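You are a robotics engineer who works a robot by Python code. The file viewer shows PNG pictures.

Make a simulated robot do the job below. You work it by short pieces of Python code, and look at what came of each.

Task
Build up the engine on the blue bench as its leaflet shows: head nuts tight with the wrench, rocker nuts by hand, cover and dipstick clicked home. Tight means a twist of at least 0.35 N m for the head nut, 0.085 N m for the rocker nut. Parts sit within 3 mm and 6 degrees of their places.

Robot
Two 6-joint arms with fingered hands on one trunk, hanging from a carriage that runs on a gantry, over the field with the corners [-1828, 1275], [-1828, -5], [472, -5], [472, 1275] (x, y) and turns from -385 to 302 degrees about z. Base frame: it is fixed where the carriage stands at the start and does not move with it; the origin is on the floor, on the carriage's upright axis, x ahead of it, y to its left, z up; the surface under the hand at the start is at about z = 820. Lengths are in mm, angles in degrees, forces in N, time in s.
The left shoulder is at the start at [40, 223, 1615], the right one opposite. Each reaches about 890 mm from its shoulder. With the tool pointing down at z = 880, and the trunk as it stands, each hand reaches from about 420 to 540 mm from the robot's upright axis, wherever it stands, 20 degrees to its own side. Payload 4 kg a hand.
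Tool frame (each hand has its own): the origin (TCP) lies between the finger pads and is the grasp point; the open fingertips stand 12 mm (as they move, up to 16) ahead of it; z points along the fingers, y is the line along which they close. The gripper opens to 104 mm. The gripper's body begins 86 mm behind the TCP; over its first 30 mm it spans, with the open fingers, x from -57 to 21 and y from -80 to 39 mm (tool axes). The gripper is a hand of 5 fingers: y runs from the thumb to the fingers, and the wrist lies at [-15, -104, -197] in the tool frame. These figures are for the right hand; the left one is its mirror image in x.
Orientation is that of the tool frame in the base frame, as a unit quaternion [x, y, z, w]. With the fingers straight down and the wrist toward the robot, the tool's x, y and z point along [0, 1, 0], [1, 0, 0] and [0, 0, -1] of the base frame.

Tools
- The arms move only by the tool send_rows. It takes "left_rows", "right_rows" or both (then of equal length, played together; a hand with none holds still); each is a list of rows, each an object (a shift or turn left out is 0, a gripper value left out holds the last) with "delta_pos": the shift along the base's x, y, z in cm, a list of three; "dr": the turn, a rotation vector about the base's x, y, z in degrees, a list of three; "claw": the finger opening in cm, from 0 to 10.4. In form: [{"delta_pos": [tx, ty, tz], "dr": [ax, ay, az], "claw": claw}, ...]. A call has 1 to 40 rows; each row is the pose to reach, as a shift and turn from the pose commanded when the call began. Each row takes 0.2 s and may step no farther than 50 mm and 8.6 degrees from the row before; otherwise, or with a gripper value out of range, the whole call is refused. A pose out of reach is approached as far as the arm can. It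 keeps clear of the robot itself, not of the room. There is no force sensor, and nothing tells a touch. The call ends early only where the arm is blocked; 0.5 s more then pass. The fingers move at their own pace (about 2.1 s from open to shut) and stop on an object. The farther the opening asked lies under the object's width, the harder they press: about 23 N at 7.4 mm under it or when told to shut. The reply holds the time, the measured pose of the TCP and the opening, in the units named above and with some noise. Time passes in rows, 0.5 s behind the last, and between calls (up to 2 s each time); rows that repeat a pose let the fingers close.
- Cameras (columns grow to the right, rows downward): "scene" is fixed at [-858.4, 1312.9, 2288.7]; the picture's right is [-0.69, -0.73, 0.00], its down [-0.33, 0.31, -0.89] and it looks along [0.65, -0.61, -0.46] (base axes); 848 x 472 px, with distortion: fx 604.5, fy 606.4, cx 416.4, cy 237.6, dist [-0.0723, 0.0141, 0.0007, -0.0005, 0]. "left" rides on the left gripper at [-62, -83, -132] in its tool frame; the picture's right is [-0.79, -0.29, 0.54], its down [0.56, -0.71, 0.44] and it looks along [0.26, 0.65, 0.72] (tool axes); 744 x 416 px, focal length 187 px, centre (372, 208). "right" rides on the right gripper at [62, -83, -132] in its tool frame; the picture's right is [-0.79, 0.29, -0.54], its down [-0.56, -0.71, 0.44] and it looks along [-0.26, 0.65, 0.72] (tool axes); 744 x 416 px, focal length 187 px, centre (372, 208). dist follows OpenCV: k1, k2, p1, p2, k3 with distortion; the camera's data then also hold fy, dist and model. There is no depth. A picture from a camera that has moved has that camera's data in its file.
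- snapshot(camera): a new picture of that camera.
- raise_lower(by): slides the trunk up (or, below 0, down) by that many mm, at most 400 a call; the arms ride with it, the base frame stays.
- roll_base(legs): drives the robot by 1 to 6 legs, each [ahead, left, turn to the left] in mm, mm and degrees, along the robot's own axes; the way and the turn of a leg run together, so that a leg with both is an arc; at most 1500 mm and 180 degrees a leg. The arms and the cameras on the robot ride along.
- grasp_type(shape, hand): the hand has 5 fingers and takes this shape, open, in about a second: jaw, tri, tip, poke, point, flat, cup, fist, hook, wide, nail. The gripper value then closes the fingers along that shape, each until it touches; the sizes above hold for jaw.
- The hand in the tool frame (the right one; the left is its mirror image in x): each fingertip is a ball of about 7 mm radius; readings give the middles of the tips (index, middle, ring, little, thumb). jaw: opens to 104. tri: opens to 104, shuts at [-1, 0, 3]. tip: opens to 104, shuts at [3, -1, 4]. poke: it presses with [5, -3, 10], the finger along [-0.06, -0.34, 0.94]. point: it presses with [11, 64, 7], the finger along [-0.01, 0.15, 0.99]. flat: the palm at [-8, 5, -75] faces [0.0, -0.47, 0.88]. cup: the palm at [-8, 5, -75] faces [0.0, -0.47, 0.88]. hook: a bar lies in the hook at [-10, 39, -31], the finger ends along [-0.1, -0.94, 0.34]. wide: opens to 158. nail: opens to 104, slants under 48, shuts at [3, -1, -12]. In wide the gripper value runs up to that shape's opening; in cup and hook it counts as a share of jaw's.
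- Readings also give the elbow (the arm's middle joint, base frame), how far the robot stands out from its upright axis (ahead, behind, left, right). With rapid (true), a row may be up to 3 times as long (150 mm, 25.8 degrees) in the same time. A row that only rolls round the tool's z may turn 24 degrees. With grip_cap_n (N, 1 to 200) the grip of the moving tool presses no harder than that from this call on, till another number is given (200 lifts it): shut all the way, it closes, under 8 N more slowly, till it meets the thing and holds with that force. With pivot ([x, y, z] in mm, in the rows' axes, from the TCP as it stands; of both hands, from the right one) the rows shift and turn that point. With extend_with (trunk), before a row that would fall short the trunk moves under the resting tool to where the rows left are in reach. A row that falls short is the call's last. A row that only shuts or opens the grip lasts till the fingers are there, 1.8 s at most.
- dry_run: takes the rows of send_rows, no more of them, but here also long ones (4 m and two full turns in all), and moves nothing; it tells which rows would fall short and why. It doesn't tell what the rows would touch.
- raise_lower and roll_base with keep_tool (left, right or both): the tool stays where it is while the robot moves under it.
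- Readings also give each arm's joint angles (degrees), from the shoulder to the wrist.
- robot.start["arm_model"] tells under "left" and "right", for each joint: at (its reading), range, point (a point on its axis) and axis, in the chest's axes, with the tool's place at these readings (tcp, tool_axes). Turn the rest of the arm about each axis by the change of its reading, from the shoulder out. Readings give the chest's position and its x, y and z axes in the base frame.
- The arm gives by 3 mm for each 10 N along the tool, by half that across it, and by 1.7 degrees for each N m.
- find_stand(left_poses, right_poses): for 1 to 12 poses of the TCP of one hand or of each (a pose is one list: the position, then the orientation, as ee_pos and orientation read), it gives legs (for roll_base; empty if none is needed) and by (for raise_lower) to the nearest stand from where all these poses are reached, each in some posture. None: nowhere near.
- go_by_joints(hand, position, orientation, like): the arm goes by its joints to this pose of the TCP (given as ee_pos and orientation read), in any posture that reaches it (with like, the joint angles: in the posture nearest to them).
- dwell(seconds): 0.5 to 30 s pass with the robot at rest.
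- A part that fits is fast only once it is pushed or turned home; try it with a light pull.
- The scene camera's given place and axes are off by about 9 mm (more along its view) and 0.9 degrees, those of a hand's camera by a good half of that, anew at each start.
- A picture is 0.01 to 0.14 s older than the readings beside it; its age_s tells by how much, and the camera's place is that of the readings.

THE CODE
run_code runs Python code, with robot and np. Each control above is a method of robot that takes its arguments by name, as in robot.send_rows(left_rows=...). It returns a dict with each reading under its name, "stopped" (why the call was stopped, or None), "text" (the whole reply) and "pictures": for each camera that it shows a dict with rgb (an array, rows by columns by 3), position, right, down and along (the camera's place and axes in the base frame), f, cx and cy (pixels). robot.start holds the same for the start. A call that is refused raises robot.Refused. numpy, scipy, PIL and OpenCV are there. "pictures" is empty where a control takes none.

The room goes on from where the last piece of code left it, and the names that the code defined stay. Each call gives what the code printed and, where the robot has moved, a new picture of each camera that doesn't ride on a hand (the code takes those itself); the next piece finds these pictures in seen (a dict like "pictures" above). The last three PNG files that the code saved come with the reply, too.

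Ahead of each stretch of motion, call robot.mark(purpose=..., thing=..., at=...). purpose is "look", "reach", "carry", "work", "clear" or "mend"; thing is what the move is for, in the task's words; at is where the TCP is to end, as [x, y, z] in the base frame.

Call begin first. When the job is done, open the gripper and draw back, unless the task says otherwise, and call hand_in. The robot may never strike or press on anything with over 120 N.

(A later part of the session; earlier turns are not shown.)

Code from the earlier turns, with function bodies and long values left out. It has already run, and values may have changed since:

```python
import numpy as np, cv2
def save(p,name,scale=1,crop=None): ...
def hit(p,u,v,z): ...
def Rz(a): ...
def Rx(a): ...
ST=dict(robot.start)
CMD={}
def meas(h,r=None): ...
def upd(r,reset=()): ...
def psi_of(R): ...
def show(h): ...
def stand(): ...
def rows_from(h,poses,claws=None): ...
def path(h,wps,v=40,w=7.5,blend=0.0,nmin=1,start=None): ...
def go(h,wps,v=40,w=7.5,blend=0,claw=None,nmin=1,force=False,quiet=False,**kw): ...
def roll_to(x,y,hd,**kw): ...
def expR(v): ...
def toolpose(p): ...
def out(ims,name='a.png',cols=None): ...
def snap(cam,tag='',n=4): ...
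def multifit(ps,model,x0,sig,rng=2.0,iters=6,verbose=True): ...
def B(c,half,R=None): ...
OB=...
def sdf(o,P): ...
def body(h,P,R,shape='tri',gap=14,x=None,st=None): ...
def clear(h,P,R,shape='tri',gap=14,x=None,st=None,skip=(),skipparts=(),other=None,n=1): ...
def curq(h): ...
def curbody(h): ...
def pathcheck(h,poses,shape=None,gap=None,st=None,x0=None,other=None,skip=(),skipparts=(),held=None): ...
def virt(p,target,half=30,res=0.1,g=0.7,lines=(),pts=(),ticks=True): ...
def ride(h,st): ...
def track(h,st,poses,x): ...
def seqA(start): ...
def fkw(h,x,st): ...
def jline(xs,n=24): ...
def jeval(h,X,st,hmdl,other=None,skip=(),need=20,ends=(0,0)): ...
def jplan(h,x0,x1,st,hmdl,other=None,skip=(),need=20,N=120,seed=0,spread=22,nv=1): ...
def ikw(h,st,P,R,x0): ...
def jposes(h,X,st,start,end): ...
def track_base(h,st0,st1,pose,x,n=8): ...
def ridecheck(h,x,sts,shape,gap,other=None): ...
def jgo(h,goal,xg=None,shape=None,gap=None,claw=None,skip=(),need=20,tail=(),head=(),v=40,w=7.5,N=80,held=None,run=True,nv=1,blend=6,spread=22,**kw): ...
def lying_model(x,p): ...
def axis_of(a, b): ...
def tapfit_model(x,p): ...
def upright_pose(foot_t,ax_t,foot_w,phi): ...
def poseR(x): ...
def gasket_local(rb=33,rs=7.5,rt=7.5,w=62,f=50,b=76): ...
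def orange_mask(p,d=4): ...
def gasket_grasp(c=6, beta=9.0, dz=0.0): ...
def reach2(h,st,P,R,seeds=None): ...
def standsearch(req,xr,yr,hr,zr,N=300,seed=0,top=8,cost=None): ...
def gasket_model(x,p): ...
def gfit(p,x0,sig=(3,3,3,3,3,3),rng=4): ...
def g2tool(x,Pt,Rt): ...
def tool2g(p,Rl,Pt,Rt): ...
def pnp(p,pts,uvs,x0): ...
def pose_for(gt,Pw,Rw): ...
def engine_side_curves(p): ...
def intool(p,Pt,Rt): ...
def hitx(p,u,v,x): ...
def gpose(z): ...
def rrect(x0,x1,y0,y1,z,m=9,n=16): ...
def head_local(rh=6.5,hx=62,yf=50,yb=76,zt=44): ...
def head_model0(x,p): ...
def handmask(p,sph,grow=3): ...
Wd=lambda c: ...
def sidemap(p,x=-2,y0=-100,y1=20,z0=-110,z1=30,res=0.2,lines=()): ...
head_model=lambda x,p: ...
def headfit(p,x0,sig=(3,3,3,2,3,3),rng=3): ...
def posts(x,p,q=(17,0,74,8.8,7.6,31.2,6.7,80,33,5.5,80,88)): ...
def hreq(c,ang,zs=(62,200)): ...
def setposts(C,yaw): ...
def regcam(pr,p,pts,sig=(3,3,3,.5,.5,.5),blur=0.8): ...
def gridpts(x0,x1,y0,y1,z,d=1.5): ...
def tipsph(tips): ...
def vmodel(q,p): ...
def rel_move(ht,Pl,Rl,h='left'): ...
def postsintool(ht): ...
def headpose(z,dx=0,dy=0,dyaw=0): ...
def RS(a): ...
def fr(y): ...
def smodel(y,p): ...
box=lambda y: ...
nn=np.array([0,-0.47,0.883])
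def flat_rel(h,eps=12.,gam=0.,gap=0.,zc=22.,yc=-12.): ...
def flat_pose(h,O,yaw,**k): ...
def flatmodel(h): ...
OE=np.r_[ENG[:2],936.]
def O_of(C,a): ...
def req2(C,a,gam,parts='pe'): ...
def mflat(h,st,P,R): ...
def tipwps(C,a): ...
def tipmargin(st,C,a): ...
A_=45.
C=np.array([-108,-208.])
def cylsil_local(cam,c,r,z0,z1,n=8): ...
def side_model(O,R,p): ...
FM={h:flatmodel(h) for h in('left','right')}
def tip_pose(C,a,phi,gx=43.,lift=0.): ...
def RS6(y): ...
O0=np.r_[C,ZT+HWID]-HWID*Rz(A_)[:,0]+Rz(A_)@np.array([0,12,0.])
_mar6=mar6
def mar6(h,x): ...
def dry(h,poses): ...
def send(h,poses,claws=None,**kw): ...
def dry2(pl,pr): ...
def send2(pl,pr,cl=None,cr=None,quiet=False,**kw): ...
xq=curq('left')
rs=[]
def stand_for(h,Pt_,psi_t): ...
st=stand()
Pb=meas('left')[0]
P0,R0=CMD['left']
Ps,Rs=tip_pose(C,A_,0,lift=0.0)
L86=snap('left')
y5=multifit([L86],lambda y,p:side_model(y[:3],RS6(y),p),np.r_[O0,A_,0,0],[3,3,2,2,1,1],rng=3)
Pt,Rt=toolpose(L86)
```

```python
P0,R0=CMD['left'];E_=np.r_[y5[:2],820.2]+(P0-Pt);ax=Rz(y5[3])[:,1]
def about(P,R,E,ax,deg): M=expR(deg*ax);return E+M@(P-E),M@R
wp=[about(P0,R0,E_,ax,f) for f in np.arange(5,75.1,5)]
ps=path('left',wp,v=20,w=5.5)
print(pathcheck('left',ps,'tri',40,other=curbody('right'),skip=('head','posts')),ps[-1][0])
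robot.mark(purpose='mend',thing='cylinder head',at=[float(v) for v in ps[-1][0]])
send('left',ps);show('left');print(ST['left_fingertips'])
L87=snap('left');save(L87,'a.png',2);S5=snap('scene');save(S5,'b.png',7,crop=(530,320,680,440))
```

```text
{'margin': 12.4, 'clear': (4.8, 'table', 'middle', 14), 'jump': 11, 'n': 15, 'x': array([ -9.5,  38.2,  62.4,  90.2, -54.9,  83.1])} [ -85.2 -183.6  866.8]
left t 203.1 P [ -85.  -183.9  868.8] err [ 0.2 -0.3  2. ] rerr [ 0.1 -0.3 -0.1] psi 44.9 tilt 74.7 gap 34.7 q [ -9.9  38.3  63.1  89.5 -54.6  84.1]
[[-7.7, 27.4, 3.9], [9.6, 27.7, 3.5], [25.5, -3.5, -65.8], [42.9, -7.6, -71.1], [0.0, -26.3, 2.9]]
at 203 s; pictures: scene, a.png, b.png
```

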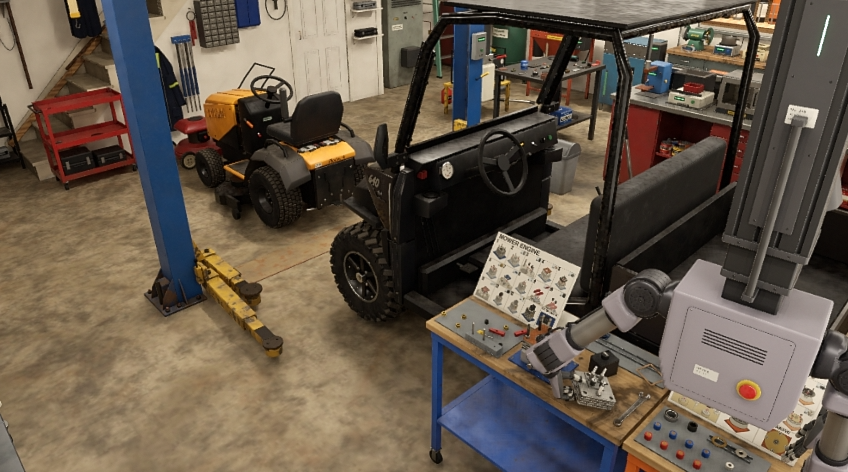

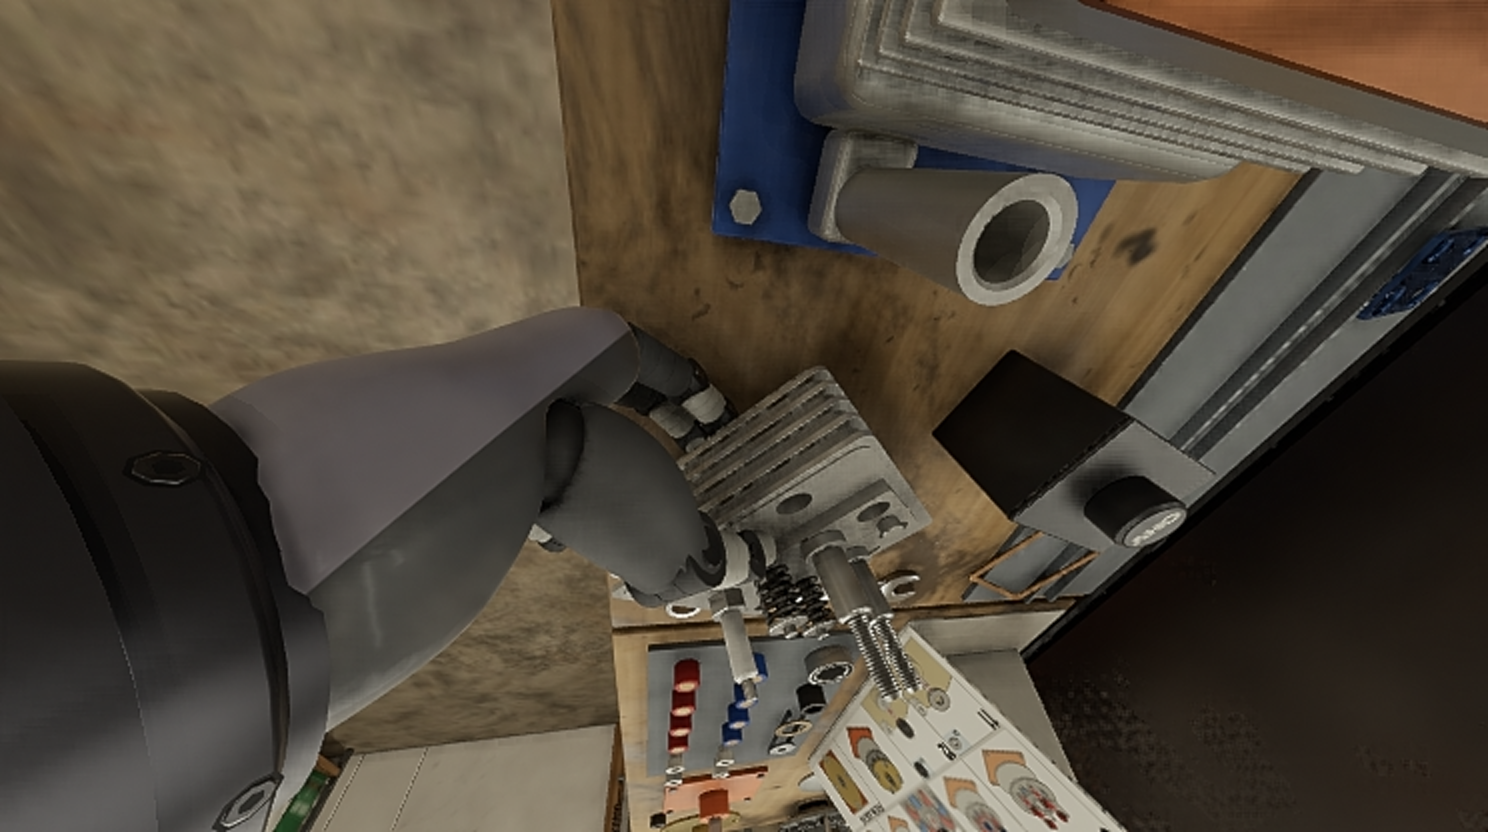

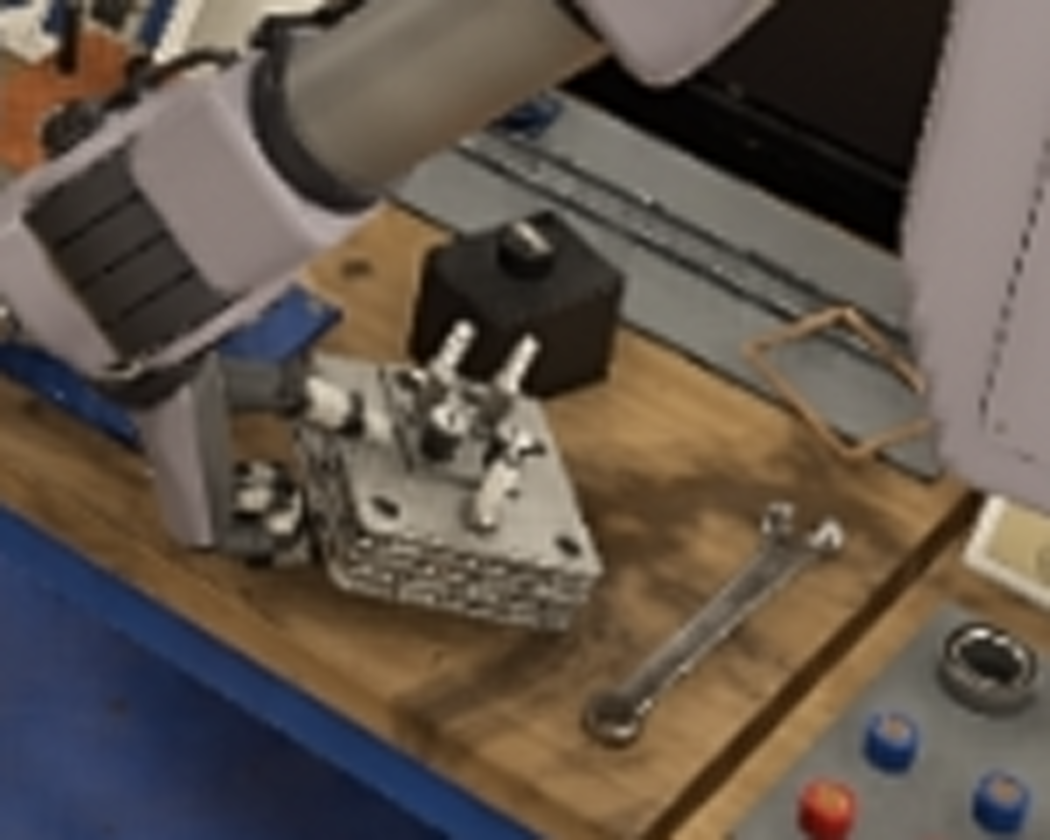

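```python
P0,R0=CMD['left'];d=Rz(y5[3])[:,0]
seq=[(0,0,40),(0,2,50),(1,5.5,60),(2,9,70),(4,12,80),(7,14.5,88),(12,14.5,88),(17,14.5,88),(22,14.5,88),(27,14.5,88),(32,15,88),(36,17,88)]
ps=[(P0+a*d+[0,0,b],R0) for a,b,c in seq]
print(pathcheck('left',ps[-4:],'tri',88,skip=('head','posts','table')))
robot.mark(purpose='clear',thing='cylinder head',at=[float(v) for v in ps[-1][0]])
send('left',ps,[c for a,b,c in seq]);show('left');print(ST['left_fingertips'])
L88=snap('left');save(L88,'a.png',2);S5=snap('scene');save(S5,'b.png',7,crop=(530,320,680,440))
```

```text
{'margin': 52.4, 'clear': (38.9, 'plate', 'index', 1), 'jump': 5, 'n': 4, 'x': array([-13.6,  43.1,  63.6,  97.1, -54.8,  80.8])}
left t 206.4 P [ -58.7 -160.3  885.1] err [ 1.4 -2.4  1.3] rerr [ 0.  -0.3  0.1] psi 45.0 tilt 74.8 gap 88.5 q [-13.6  43.2  63.8  96.8 -54.7  81.2]
[[-10.0, 50.1, 4.1], [9.9, 53.6, 3.1], [25.4, -7.3, -54.8], [41.7, -10.9, -62.0], [-0.2, -52.4, 3.0]]
at 206 s; pictures: scene, a.png, b.png
```

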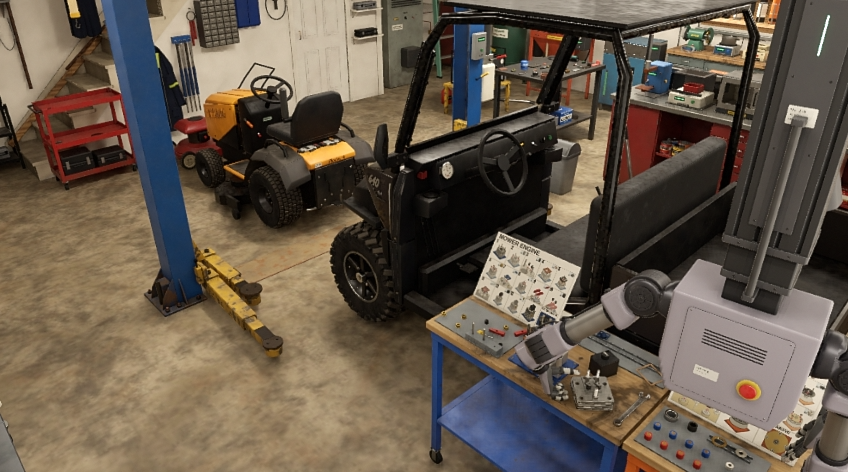

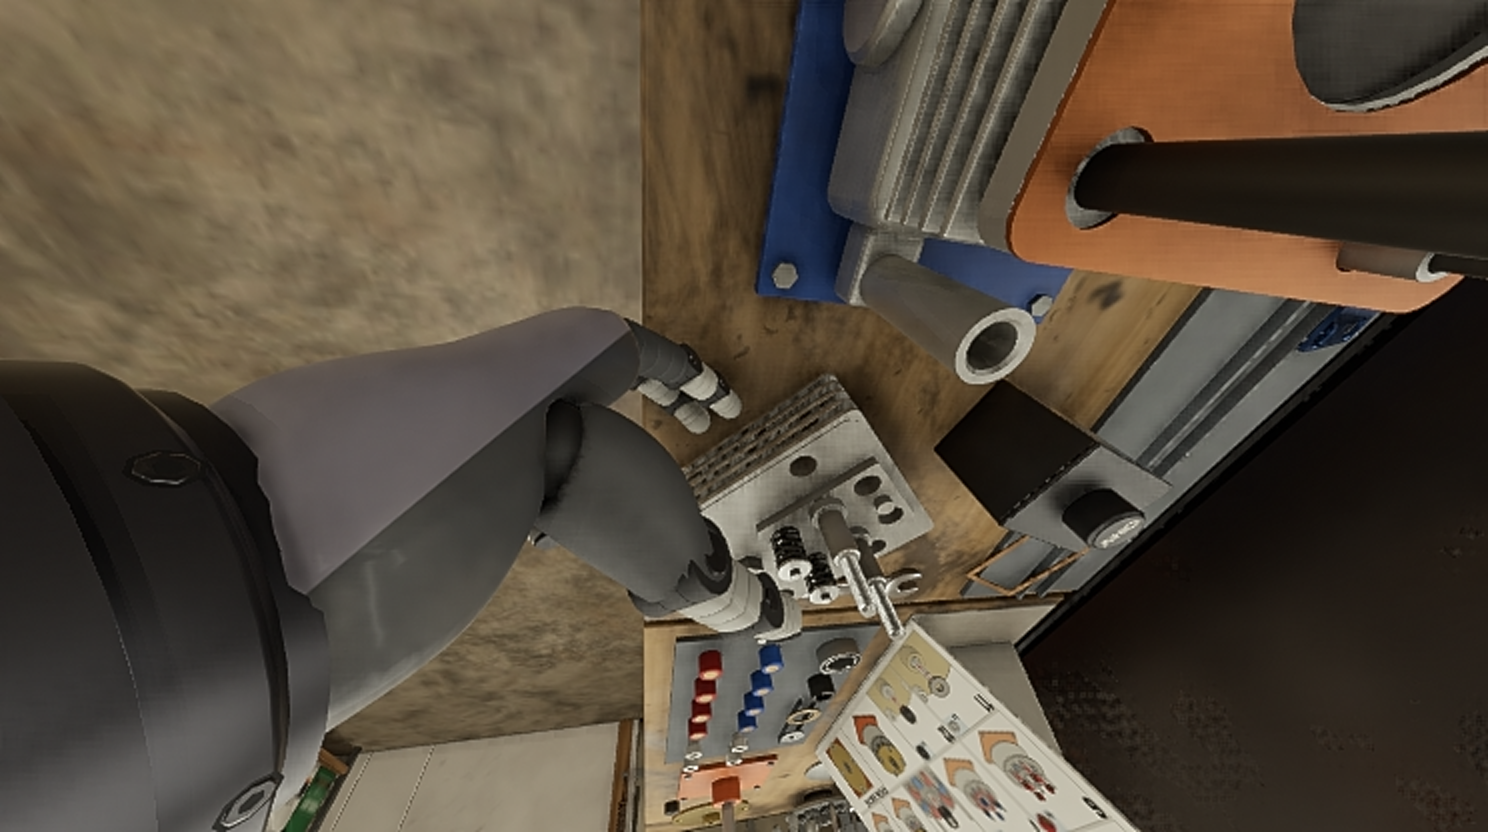

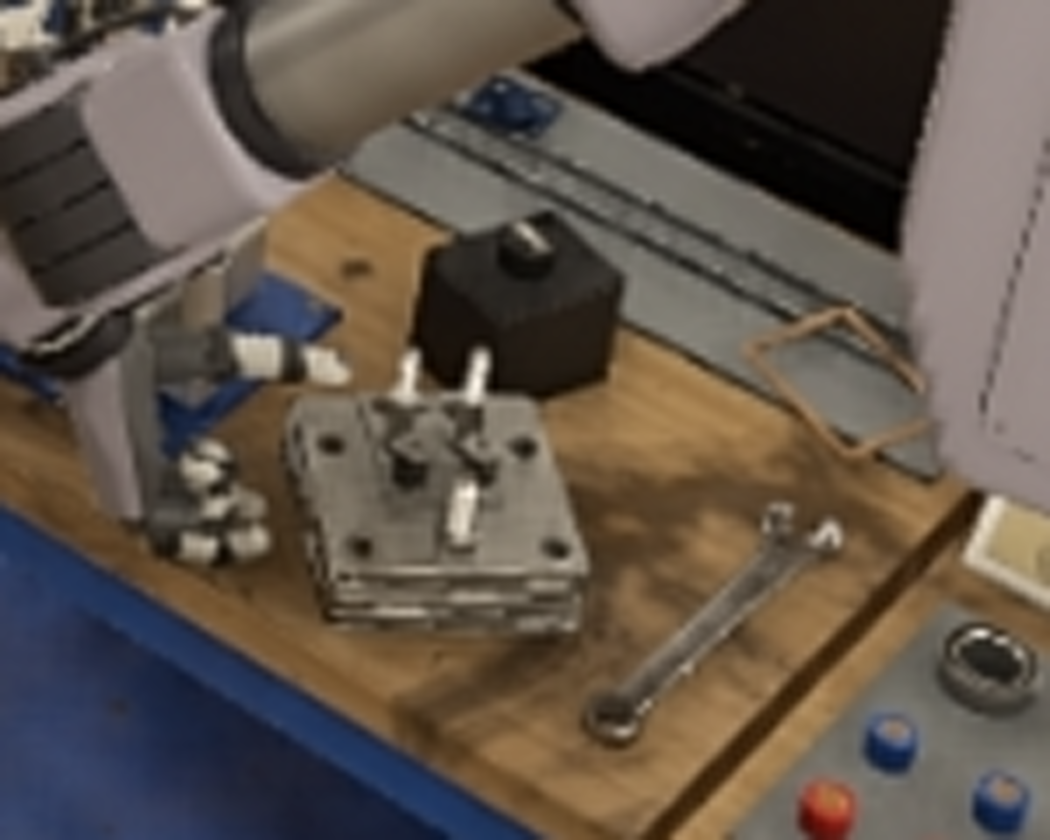

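```python
OB.pop('posts',None)
x,ht=headfit(L88,np.r_[O_of(C,45.6)[:2],820,45.6,0,0],sig=(4,4,1.5,3,.3,.3),rng=4);x,ht=headfit(L88,x,rng=2,sig=(4,4,1.5,3,.3,.3))
Hc=x[:3].copy();HYaw=x[3];OB['head']=B(Hc+Rz(HYaw)@np.array([0,-12,22]),[62,63,22],Rz(HYaw));setposts(Hc,HYaw)
st=stand()
for eps in(15,20,25):
  for ah in(430,480,530):
    row=[]
    for dz in(600,640,684):
        O=np.r_[np.array(st[:2])+Rz(st[2])[:2,:2]@np.array([ah-12,0]),st[3]-dz];best=None
        for g in(0,-10,-20,-30,-45):
            P,R=flat_pose('right',O,st[2]+90,eps=eps,gap=g)
            ok,t=dry('right',[(P,R)])
            if not ok: break
            best=(g,np.round(mflat('right',st,P,R)[1][:3]).astype(int).tolist())
        row.append(best)
    print(eps,ah,row)
```

```text
fit [-110.15 -194.42  823.73   43.79   -0.11    0.28] sd [0.44 0.43 0.43 0.13 0.11 0.21] med [0.74]
head in tool [12.5 43.5 73.5] tips in head frame [[69.3, -20.4, 12.4], [70.6, -0.5, 9.0], [109.7, 17.0, 83.0], [115.2, 33.5, 88.2], [42.7, -10.3, 111.3]]
fit [-110.21 -194.58  823.37   43.86   -0.18    0.03] sd [0.41 0.42 0.44 0.12 0.12 0.18] med [0.4]
head in tool [12.5 43.8 73.8] tips in head frame [[69.5, -20.4, 12.4], [70.8, -0.5, 9.1], [110.2, 16.8, 82.9], [115.8, 33.3, 88.1], [43.4, -10.4, 111.5]]
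15 430 [None, None, (0, [9, -10, 76])]
15 480 [(0, [15, -11, 83]), (0, [16, -10, 74]), (-20, [19, -11, 62])]
15 530 [(-30, [25, -13, 67]), (-45, [28, -13, 56]), (-45, [33, -12, 39])]
20 430 [(-10, [7, -11, 93]), (-20, [7, -11, 84]), (-30, [10, -11, 73])]
20 480 [(-20, [15, -10, 81]), (-30, [17, -11, 72]), (-45, [20, -11, 59])]
20 530 [(-45, [25, -12, 66]), (-45, [28, -11, 55]), (-45, [35, -9, 35])]
25 430 [(-30, [7, -10, 91]), (-45, [8, -11, 82]), (-45, [10, -9, 71])]
25 480 [(-45, [16, -10, 79]), (-45, [17, -9, 70]), (-45, [21, -8, 56])]
25 530 [(-45, [26, -9, 65]), (-45, [29, -8, 52]), (-45, [40, -7, 24])]
at 206 s; pictures: scene
```

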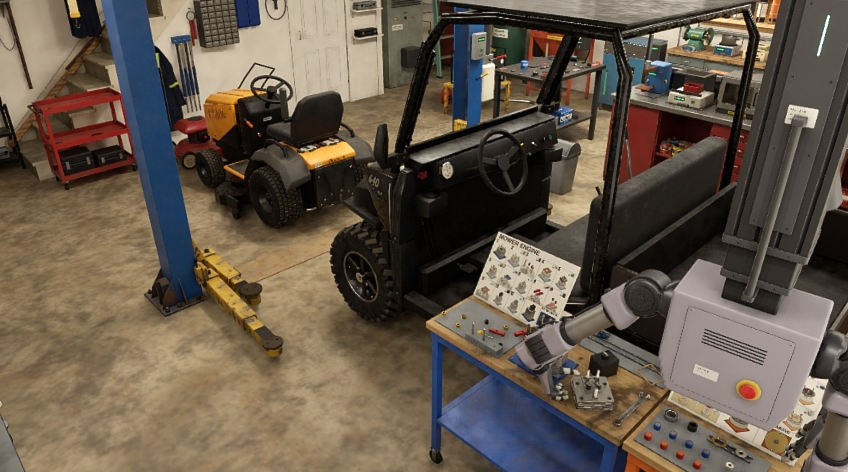

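```python
EPS=18.;Hc[2]=820.;CC=(Hc+Rz(HYaw)@np.array([0,-12,0]))[:2]
ST2=(*(CC-Rz(HYaw-90)[:2,:2]@np.array([505,0])),HYaw-90,1462.);st=stand();print(np.array(ST2))
Pl,Rl=flat_pose('left',Hc,HYaw,eps=EPS,gap=22,zc=22+40);print(Pl)
P0,R0=CMD['left'];d=Rz(HYaw)[:,0]
ps=path('left',[(P0+[-10,8,25],R0),(Pl,Rl)],v=25,w=5,blend=8)
c=pathcheck('left',ps,'tri',88,skip=('table',));print(c,clear('left',Pl,Rl,FM['left'],x=c['x'],st=st,n=3))
mid=(*ST2[:3],st[3]);print(track_base('left',st,mid,(Pl,Rl),c['x']))
w=(999,)
for s in np.linspace(0,1,11):
    s_=tuple(np.array(st)*(1-s)+np.array(mid)*s);w=min(w,clear('right',*fkw('right',curq('right'),s_),FM['right'],x=curq('right'),st=s_))
print(w,clear('right',*fkw('right',curq('right'),ST2),FM['right'],x=curq('right'),st=ST2,n=3),fkw('right',curq('right'),ST2)[0])
```

```text
[-451.8  160.9  -46.1 1462. ]
[ -59.6 -176.6  973.1]
{'margin': 42.5, 'clear': (-1.0, 'head', 'middletip', 1), 'jump': 7, 'n': 6, 'x': array([-23.5,  56.2,  79.5, 111.7, -51.6,  86.8])} [(18.2, 'head', 'middle'), (33.4, 'tube', 'thumb'), (37.0, 'block', 'thumb')]
(np.float64(6.43391531902373), array([ 21.3,  -5.1,  66.3,  38.3, -87. ,  90. ]))
(60.0, 'leaf2', 'index') [(27.5, 'table', 'middle'), (110.3, 'head', 'index'), (114.7, 'leaf2', 'index')] [-262.1 -225.7  957.7]
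at 206 s; pictures: none, as the robot has not moved
```

```python
ps=path('left',[(P0+3*d+[0,0,30],R0),(Pl,Rl)],v=25,w=5,blend=8)
c=pathcheck('left',ps,'tri',88,skip=('table',));print(c)
robot.mark(purpose='reach',thing='cylinder head',at=[float(v) for v in flat_pose('left',Hc,HYaw,eps=EPS)[0]])
send('left',ps);upd(robot.grasp_type(shape='flat',hand='left'))
roll_to(*ST2[:3],keep_tool='left');show('left');show('right');print(ST['left_fingertips'])
st=stand();Pr,Rr=flat_pose('right',Hc,HYaw,eps=EPS,gap=22,zc=22+40)
pr=path('right',[(Pr,Rr)],v=30,w=6);print(pathcheck('right',pr,FM['right'],other=body('left',*CMD['left'],FM['left'],0,curq('left'),st)[0]))
send2([(Pl,Rl)],pr)
L89=snap('left');R12=snap('right');save(L89,'a.png',2);save(R12,'b.png',2)
```

```text
{'margin': 42.5, 'clear': (2.8, 'head', 'middletip', 1), 'jump': 6, 'n': 5, 'x': array([-23.5,  56.2,  79.5, 111.7, -51.6,  86.8])}
stand [-452.9  158.8  -46.2 1504.6]
left t 215.1 P [ -61.5 -179.1  972.4] err [0. 0. 0.] rerr [0. 0. 0.] psi 44.0 tilt 80.0 gap 0.1 q [ 21.2  -5.1  66.4  38.2 -86.7  90. ]
right t 215.1 P [-263.9 -228.7 1000. ] err [0. 0. 0.] rerr [0. 0. 0.] psi -136.1 tilt 77.0 gap 0.0 q [  1.3   5.2  98.6  45.8 -97.   97. ]
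[[-15.0, 96.9, -24.8], [9.6, 105.6, -18.9], [35.2, 97.1, -22.8], [57.4, 74.5, -36.5], [-40.3, 56.5, -46.9]]
{'margin': 6.1, 'clear': (18.2, 'head', 'middle', 5), 'jump': 7, 'n': 6, 'x': array([ 21.3,  -5.4,  66.1,  38. , -86.7,  89.8])}
left t 216.8 P [ -60.1 -176.9  974.3] err [-0.5 -0.3  1.2] rerr [-0.1  0.1  0.4] psi 44.2 tilt 80.1 gap 0.1 q [ 21.1  -4.7  66.8  38.5 -87.   90.1]
right t 216.8 P [-131.2 -244.1  971.9] err [-1.   0.4 -1.2] rerr [0.1 0.  0.1] psi -136.1 tilt 80.0 gap 0.0 q [ 21.3  -5.3  66.1  38.1 -86.8  89.8]
at 217 s; pictures: scene, a.png, b.png
```

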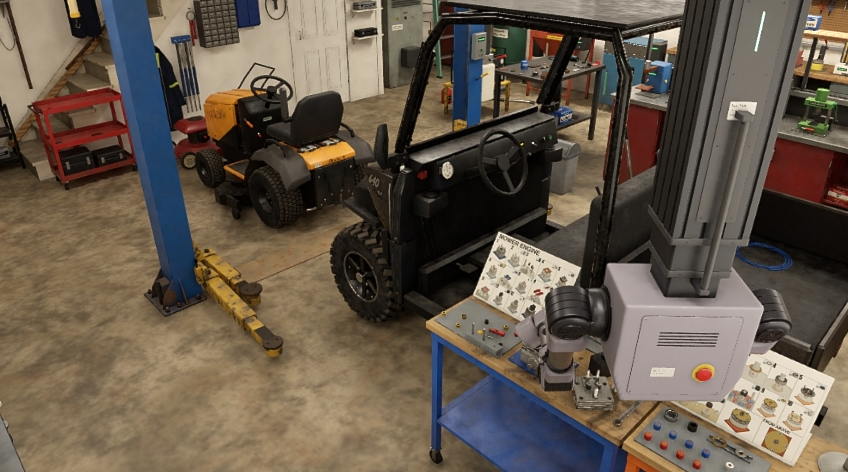

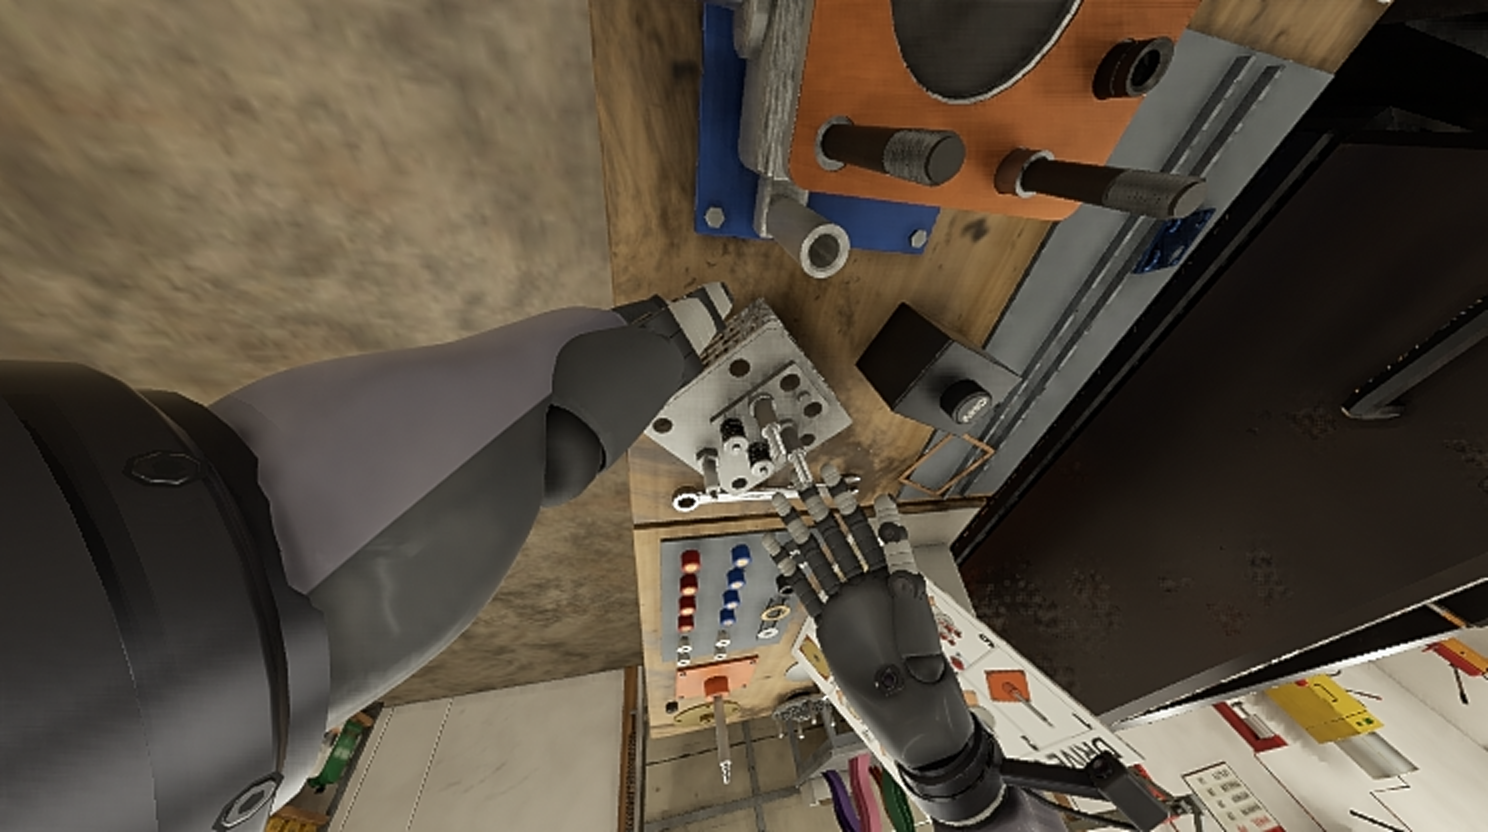

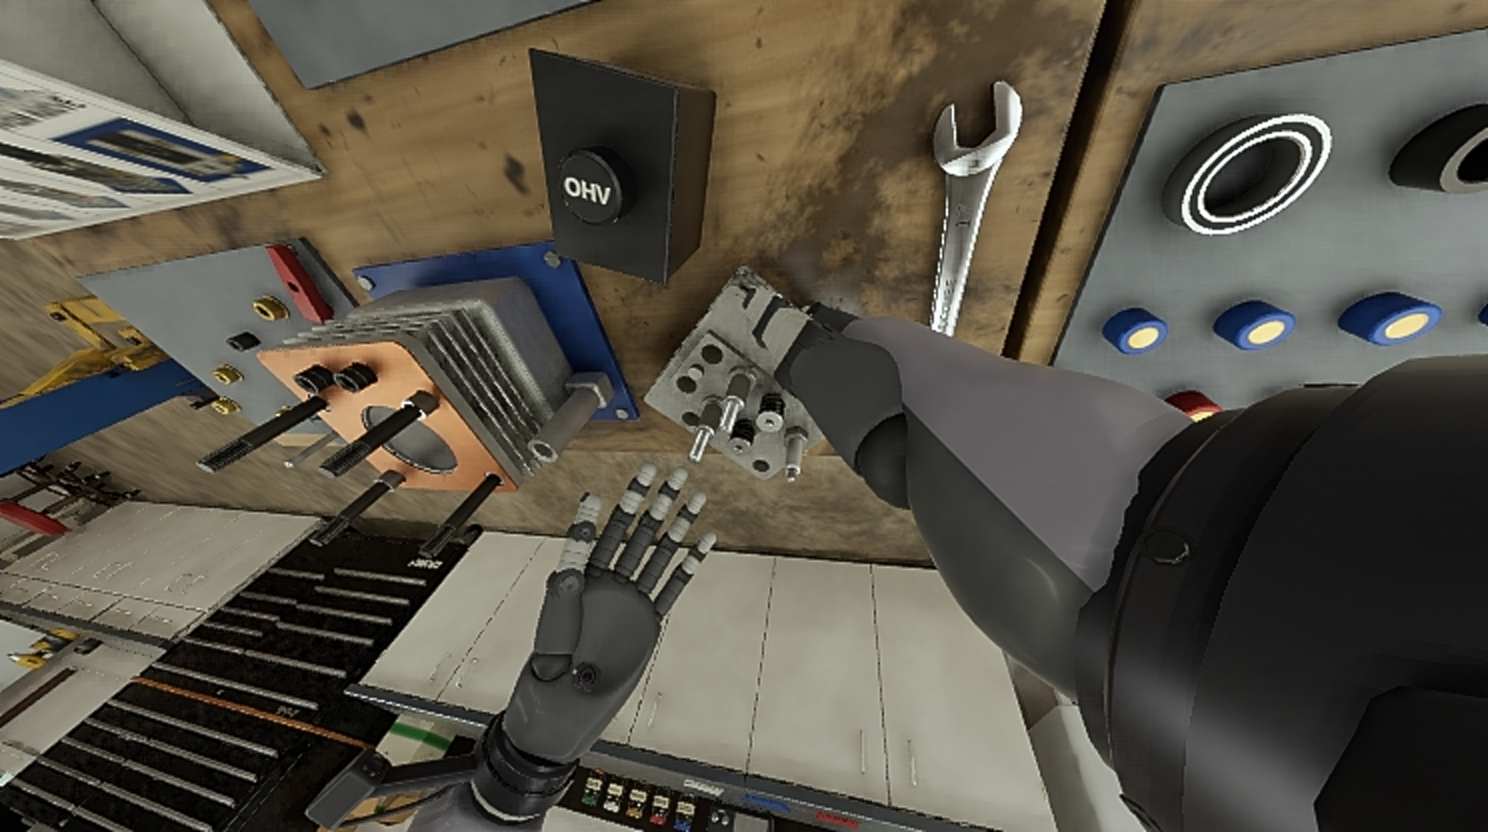

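```python
def flat_rel(h,eps=18.,gam=0.,gap=0.,zc=22.,yc=-12.):
    s=1 if h=='left' else -1;n0=np.array([-s,0,0.]);e=np.radians(eps)
    f=np.array([0,0,-1.])*np.cos(e)+n0*np.sin(e);n=n0*np.cos(e)+np.array([0,0,1.])*np.sin(e)
    y=0.883*f-0.47*n;z=0.47*f+0.883*n;y/=np.linalg.norm(y);z/=np.linalg.norm(z)
    R=Rx(-gam)@np.c_[np.cross(y,z),y,z];Cn=np.array([s*9.9,99.9,-22.4])
    return np.array([s*(66.6+gap),yc,zc])-R@Cn,R
def flatmask(p):
    m=np.full((416,744),255,np.uint8)
    poly={'left':[(0,350),(215,400),(420,335),(590,298),(690,285),(735,275),(738,310),(706,375),(610,480),(545,520),(470,640),(330,740),(300,832),(0,832)],
          'right':[(1488,350),(1200,405),(900,310),(810,298),(740,280),(735,305),(775,390),(860,490),(905,520),(960,620),(1080,705),(1120,832),(1488,832)]}[p['cam']]
    cv2.fillPoly(m,[(np.array(poly)/2).astype(np.int32)],0);return m
def headfit2(pl_,pr_,x0,sig=(3,3,2,2,1,1),rng=2.5,show_=True):
    xs=[]
    for p in(pl_,pr_): p['mask']=flatmask(p)
    x=multifit([pl_,pr_],head_model,x0,sig,rng=rng)
    for p in(pl_,pr_):
        xi=multifit([p],head_model,x,[1.5,1.5,1.5,.5,.2,.2],rng=1.5);xs.append(xi);Pt,Rt=toolpose(p)
        print(p['cam'],'tips in head',np.round(((Pt+p['tips'][:4]@Rt.T)-xi[:3])@poseR(xi),1).tolist())
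    if show_: out([virt(p,xi[:3]+poseR(xi)@[0,-12,44],half=95,res=0.25,lines=[c for c,_ in head_model(xi,p)]) for p,xi in zip((pl_,pr_),xs)],'a.png')
    return x,xs
x,xs=headfit2(L89,R12,np.r_[Hc,HYaw,0,0],sig=(4,4,2,3,.3,.3),rng=3)
```

```text
fit [-110.66 -196.72  820.03   43.75    0.51    0.14] sd [0.16 0.16 0.14 0.14 0.11 0.16] med [0.49 0.68]
fit [-111.06 -196.64  819.64   43.5     0.58    0.06] sd [0.4  0.23 0.41 0.15 0.12 0.16] med [0.29]
left tips in head [[92.2, -33.8, 62.9], [87.7, -9.3, 53.1], [89.8, 16.4, 61.8], [99.2, 38.9, 86.3]]
fit [-110.87 -197.1   819.78   43.87    0.56    0.11] sd [0.28 0.45 0.51 0.18 0.14 0.17] med [0.43]
right tips in head [[-88.4, -35.4, 61.8], [-83.9, -10.2, 50.9], [-87.1, 15.8, 60.0], [-94.9, 39.3, 83.4]]
at 217 s; pictures: a.png
```

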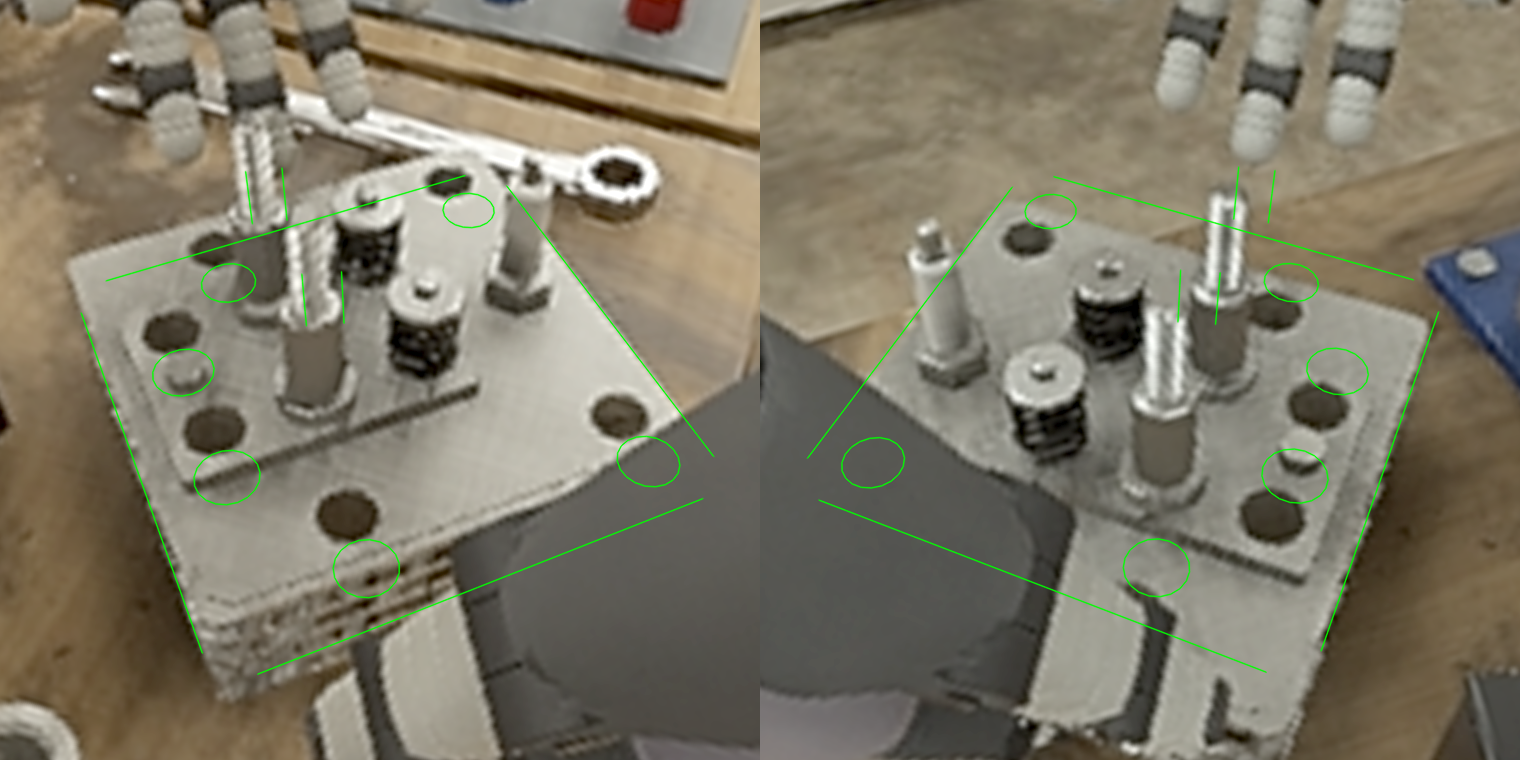

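```python
V=L89['V'];hs=np.array([hit(V,u,v,863.7) for u,v in((620,415),(348,514),(449,182),(212,248))]);print(hs)
O=hs.mean(0);d=(hs[0]+hs[1]-hs[2]-hs[3]);yaw=np.degrees(np.arctan2(d[1],d[0]));print(O,yaw)
x,xs=headfit2(L89,R12,np.r_[O[:2],820,yaw,0,0],sig=(4,4,2,3,.3,.3),rng=2.5)
```

```text
[[-112.1 -146.9  863.7]
 [ -62.5 -198.6  863.7]
 [-180.4 -212.8  863.7]
 [-131.  -265.8  863.7]]
[-121.5 -206.   863.7] 44.19881983346468
fit [-120.5  -205.86  819.86   43.81   -0.37   -0.05] sd [0.1  0.1  0.09 0.08 0.08 0.1 ] med [0.21 0.21]
fit [-121.75 -206.12  818.73   43.93   -0.3    -0.11] sd [0.34 0.19 0.34 0.1  0.1  0.13] med [0.19]
left tips in head [[106.4, -36.0, 63.0], [102.1, -11.4, 53.5], [104.4, 14.2, 62.7], [114.0, 36.3, 87.4]]
fit [-120.22 -205.7   819.52   43.75   -0.32   -0.07] sd [0.24 0.38 0.44 0.11 0.1  0.16] med [0.19]
right tips in head [[-75.5, -36.8, 61.8], [-71.0, -11.4, 51.2], [-74.2, 14.4, 60.8], [-82.0, 37.5, 84.5]]
at 217 s; pictures: a.png
```

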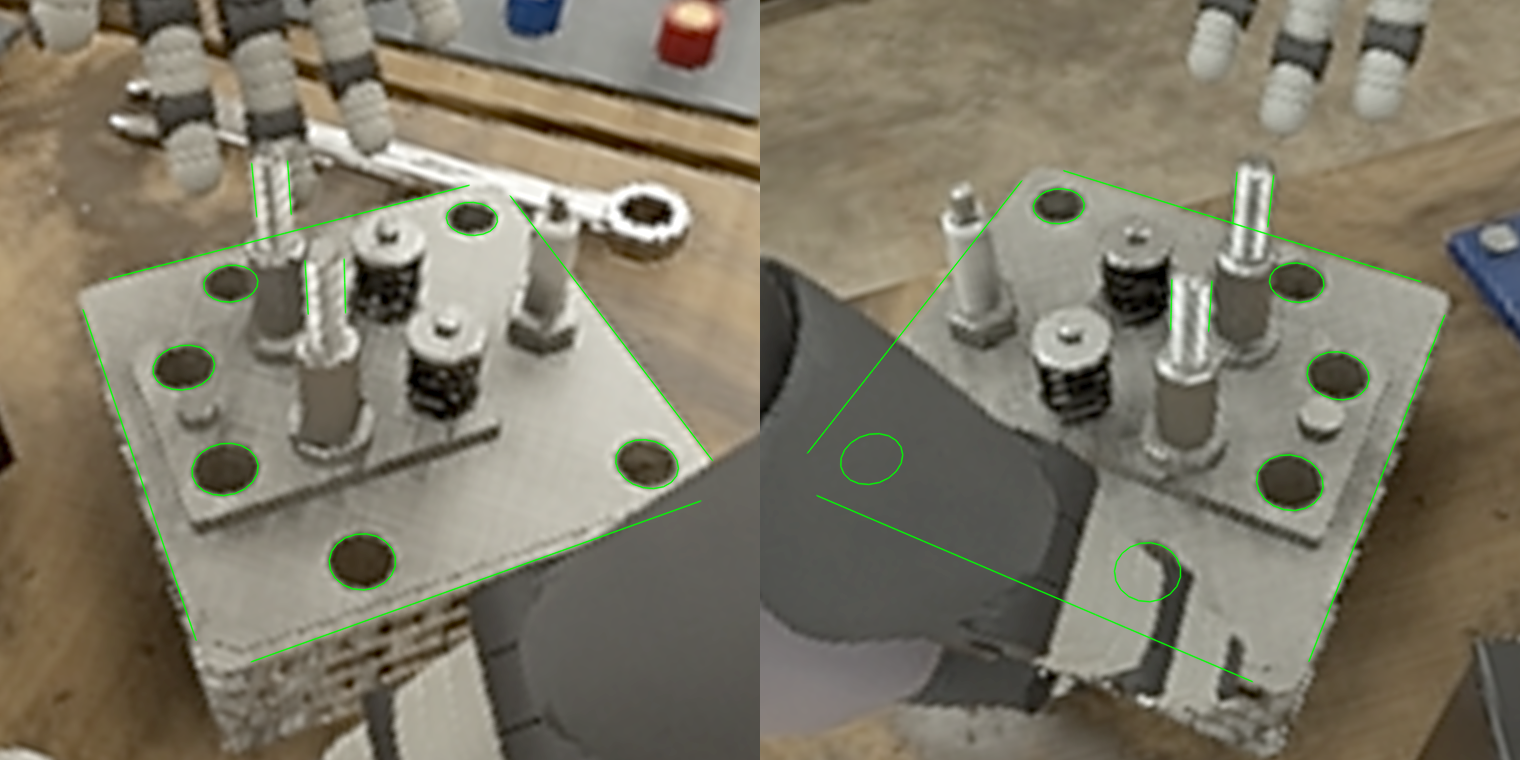

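```python
Hc=x[:3].copy();HYaw=x[3];OB['head']=B(Hc+Rz(HYaw)@np.array([0,-12,22]),[62,63,22],Rz(HYaw));setposts(Hc,HYaw)
OFF={}
for p,xi in zip((L89,R12),xs): OFF[p['cam']]=p['cmd'][0]-toolpose(p)[0]+(xi[:3]-Hc)
print(OFF)
def fp(h,O,yaw,gap,zc=22.): P,R=flat_pose(h,O,yaw,eps=EPS,gap=gap,zc=zc);return P+OFF[h],R
pl=path('left',[fp('left',Hc,HYaw,14,40),fp('left',Hc,HYaw,4)],v=14,blend=5,nmin=6)
pr=path('right',[fp('right',Hc,HYaw,8,50),fp('right',Hc,HYaw,4)],v=12,blend=5,nmin=6)
n=max(len(pl),len(pr));pl+=[pl[-1]]*(n-len(pl));pr+=[pr[-1]]*(n-len(pr))
for g in(1,-2,-5,-8,-11): pl.append(fp('left',Hc,HYaw,g));pr.append(fp('right',Hc,HYaw,g))
send2(pl,pr)
def squeeze_state():
    for h in('left','right'):
        P,R=meas(h);Pc,Rc=CMD[h];tp=np.array(ST[h+'_fingertips'])[:3];n0=Rc@nn;Cn=tp.mean(0)
        print(h,'finger give along n',np.round(tp@nn-np.array([np.array(T0[h][i])@nn for i in range(3)]),1),'arm give at tips',np.round((P+R@Cn)-(Pc+Rc@Cn),1))
T0={'left':L89['tips'],'right':R12['tips']}
squeeze_state()
L90=snap('left');R13=snap('right');x,xs=headfit2(L90,R13,x)
```

```text
{'left': array([-0.2, -0.8, -1.2]), 'right': array([0.5, 0.1, 0.8])}
left t 219.5 P [ -91.9 -208.6  935.5] err [2.  2.7 0.4] rerr [ 0.9 -1.   0.1] psi 43.9 tilt 78.6 gap 0.1 q [ 24.8  -9.3  53.2  33.9 -77.5  86.6]
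right t 219.5 P [-120.2 -235.3  936.1] err [-3.7 -2.5 -1. ] rerr [-1.1  1.3 -0. ] psi -136.3 tilt 78.3 gap 0.0 q [ 24.3  -6.9  55.   35.7 -79.7  86. ]
left finger give along n [-1.4 -5.4 -2.5] arm give at tips [3.6 4.3 1.4]
right finger give along n [-1.3 -5.  -1.4] arm give at tips [-5.9 -4.3  0.3]
fit [-120.73 -206.    819.58   44.33   -0.37   -1.  ] sd [0.1  0.1  0.08 0.07 0.07 0.09] med [0.21 0.41]
fit [-120.97 -206.38  819.08   44.23   -0.35   -0.74] sd [0.35 0.2  0.37 0.1  0.09 0.15] med [0.2]
left tips in head [[64.1, -37.2, 22.1], [63.7, -11.7, 10.8], [63.6, 13.1, 22.1], [70.6, 35.0, 47.7]]
fit [-120.49 -203.78  818.25   43.8    -0.39   -0.68] sd [0.2  0.32 0.34 0.1  0.09 0.15] med [0.19]
right tips in head [[-66.5, -37.3, 26.5], [-66.1, -12.9, 14.8], [-65.3, 12.6, 25.4], [-71.0, 36.3, 51.0]]
at 219 s; pictures: scene, a.png
```

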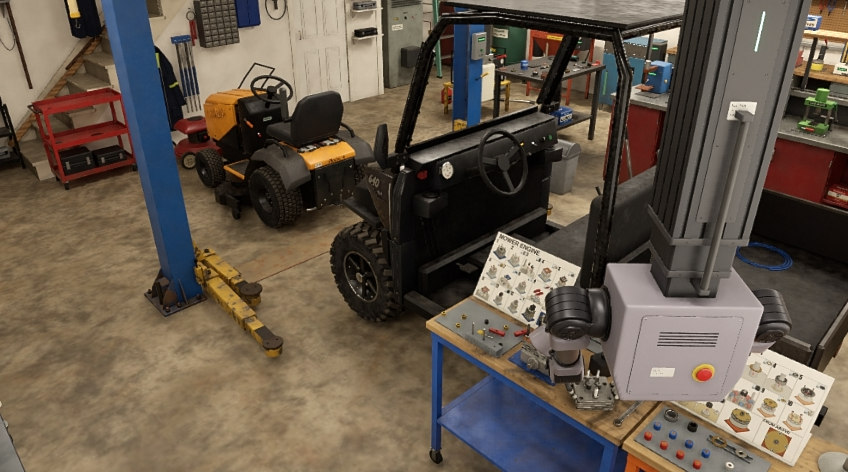

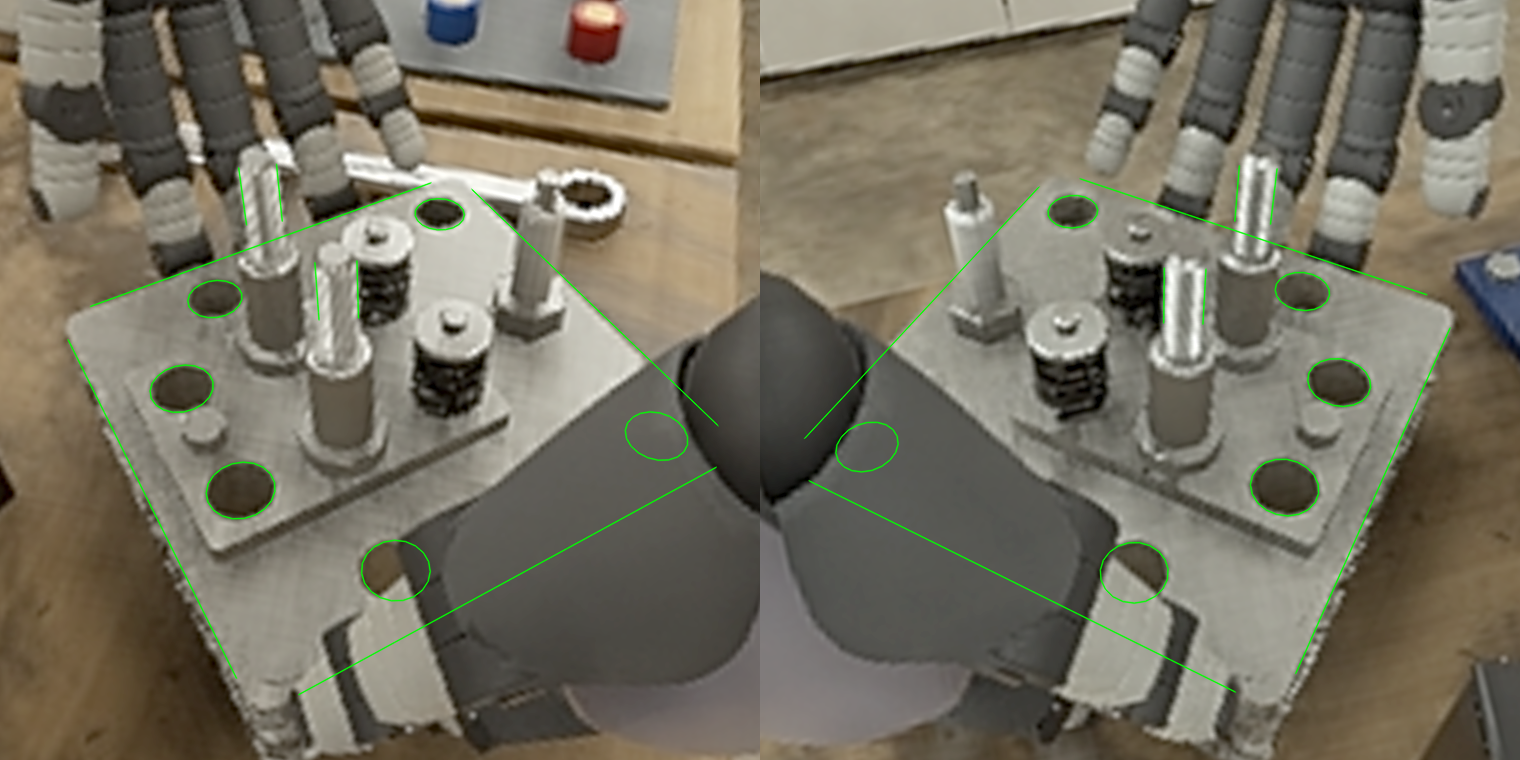

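```python
G_=-18.5
pl=[fp('left',Hc,HYaw,g) for g in(-13.5,-16,G_,G_)];pr=[fp('right',Hc,HYaw,g) for g in(-13.5,-16,G_,G_)]
sh=Rz(HYaw)@np.array([1.,0,0])
for s,z in((0,2),(0.5,6),(1.5,11),(3,16),(4,19),(4,20)):
    O=Hc+s*sh+[0,0,z];pl.append(fp('left',O,HYaw,G_));pr.append(fp('right',O,HYaw,G_))
robot.mark(purpose='carry',thing='cylinder head',at=[float(v) for v in flat_pose('left',OE,0)[0]])
send2(pl,pr);squeeze_state()
L91=snap('left');R14=snap('right');x,xs=headfit2(L91,R14,np.r_[O-[0,0,2],HYaw,0,0],rng=3)
```

```text
left t 222.0 P [ -88.4 -205.5  952. ] err [ 8.   8.3 -3.1] rerr [ 2.2 -2.3 -0.1] psi 43.7 tilt 76.8 gap 95.7 q [ 22.9 -10.1  59.9  30.8 -81.5  89.5]
right t 222.0 P [-117.  -229.9  953. ] err [-8.8 -5.1 -4.1] rerr [-2.1  2.5  0.3] psi -136.1 tilt 76.7 gap 96.0 q [ 22.6  -8.5  61.2  32.2 -83.   89.2]
left finger give along n [ 1.4 -3.  -0.2] arm give at tips [11.8 11.9 -0.7]
right finger give along n [ 0.9 -1.2 -0.2] arm give at tips [-12.7  -8.7  -1.7]
fit [-117.22 -201.9   836.43   44.06   -1.34   -0.49] sd [0.1  0.1  0.08 0.08 0.08 0.09] med [0.22 0.39]
fit [-117.02 -202.13  836.49   44.04   -1.3    -0.29] sd [0.33 0.2  0.37 0.09 0.09 0.15] med [0.19]
left tips in head [[63.3, -37.9, 24.9], [63.3, -11.5, 13.0], [63.0, 12.9, 25.0], [71.0, 34.5, 49.9]]
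fit [-116.88 -200.07  835.21   43.54   -1.31   -0.3 ] sd [0.21 0.33 0.37 0.1  0.1  0.15] med [0.19]
right tips in head [[-66.0, -37.3, 27.6], [-64.5, -12.1, 17.6], [-66.0, 12.4, 26.9], [-72.2, 35.6, 51.8]]
at 222 s; pictures: scene, a.png
```

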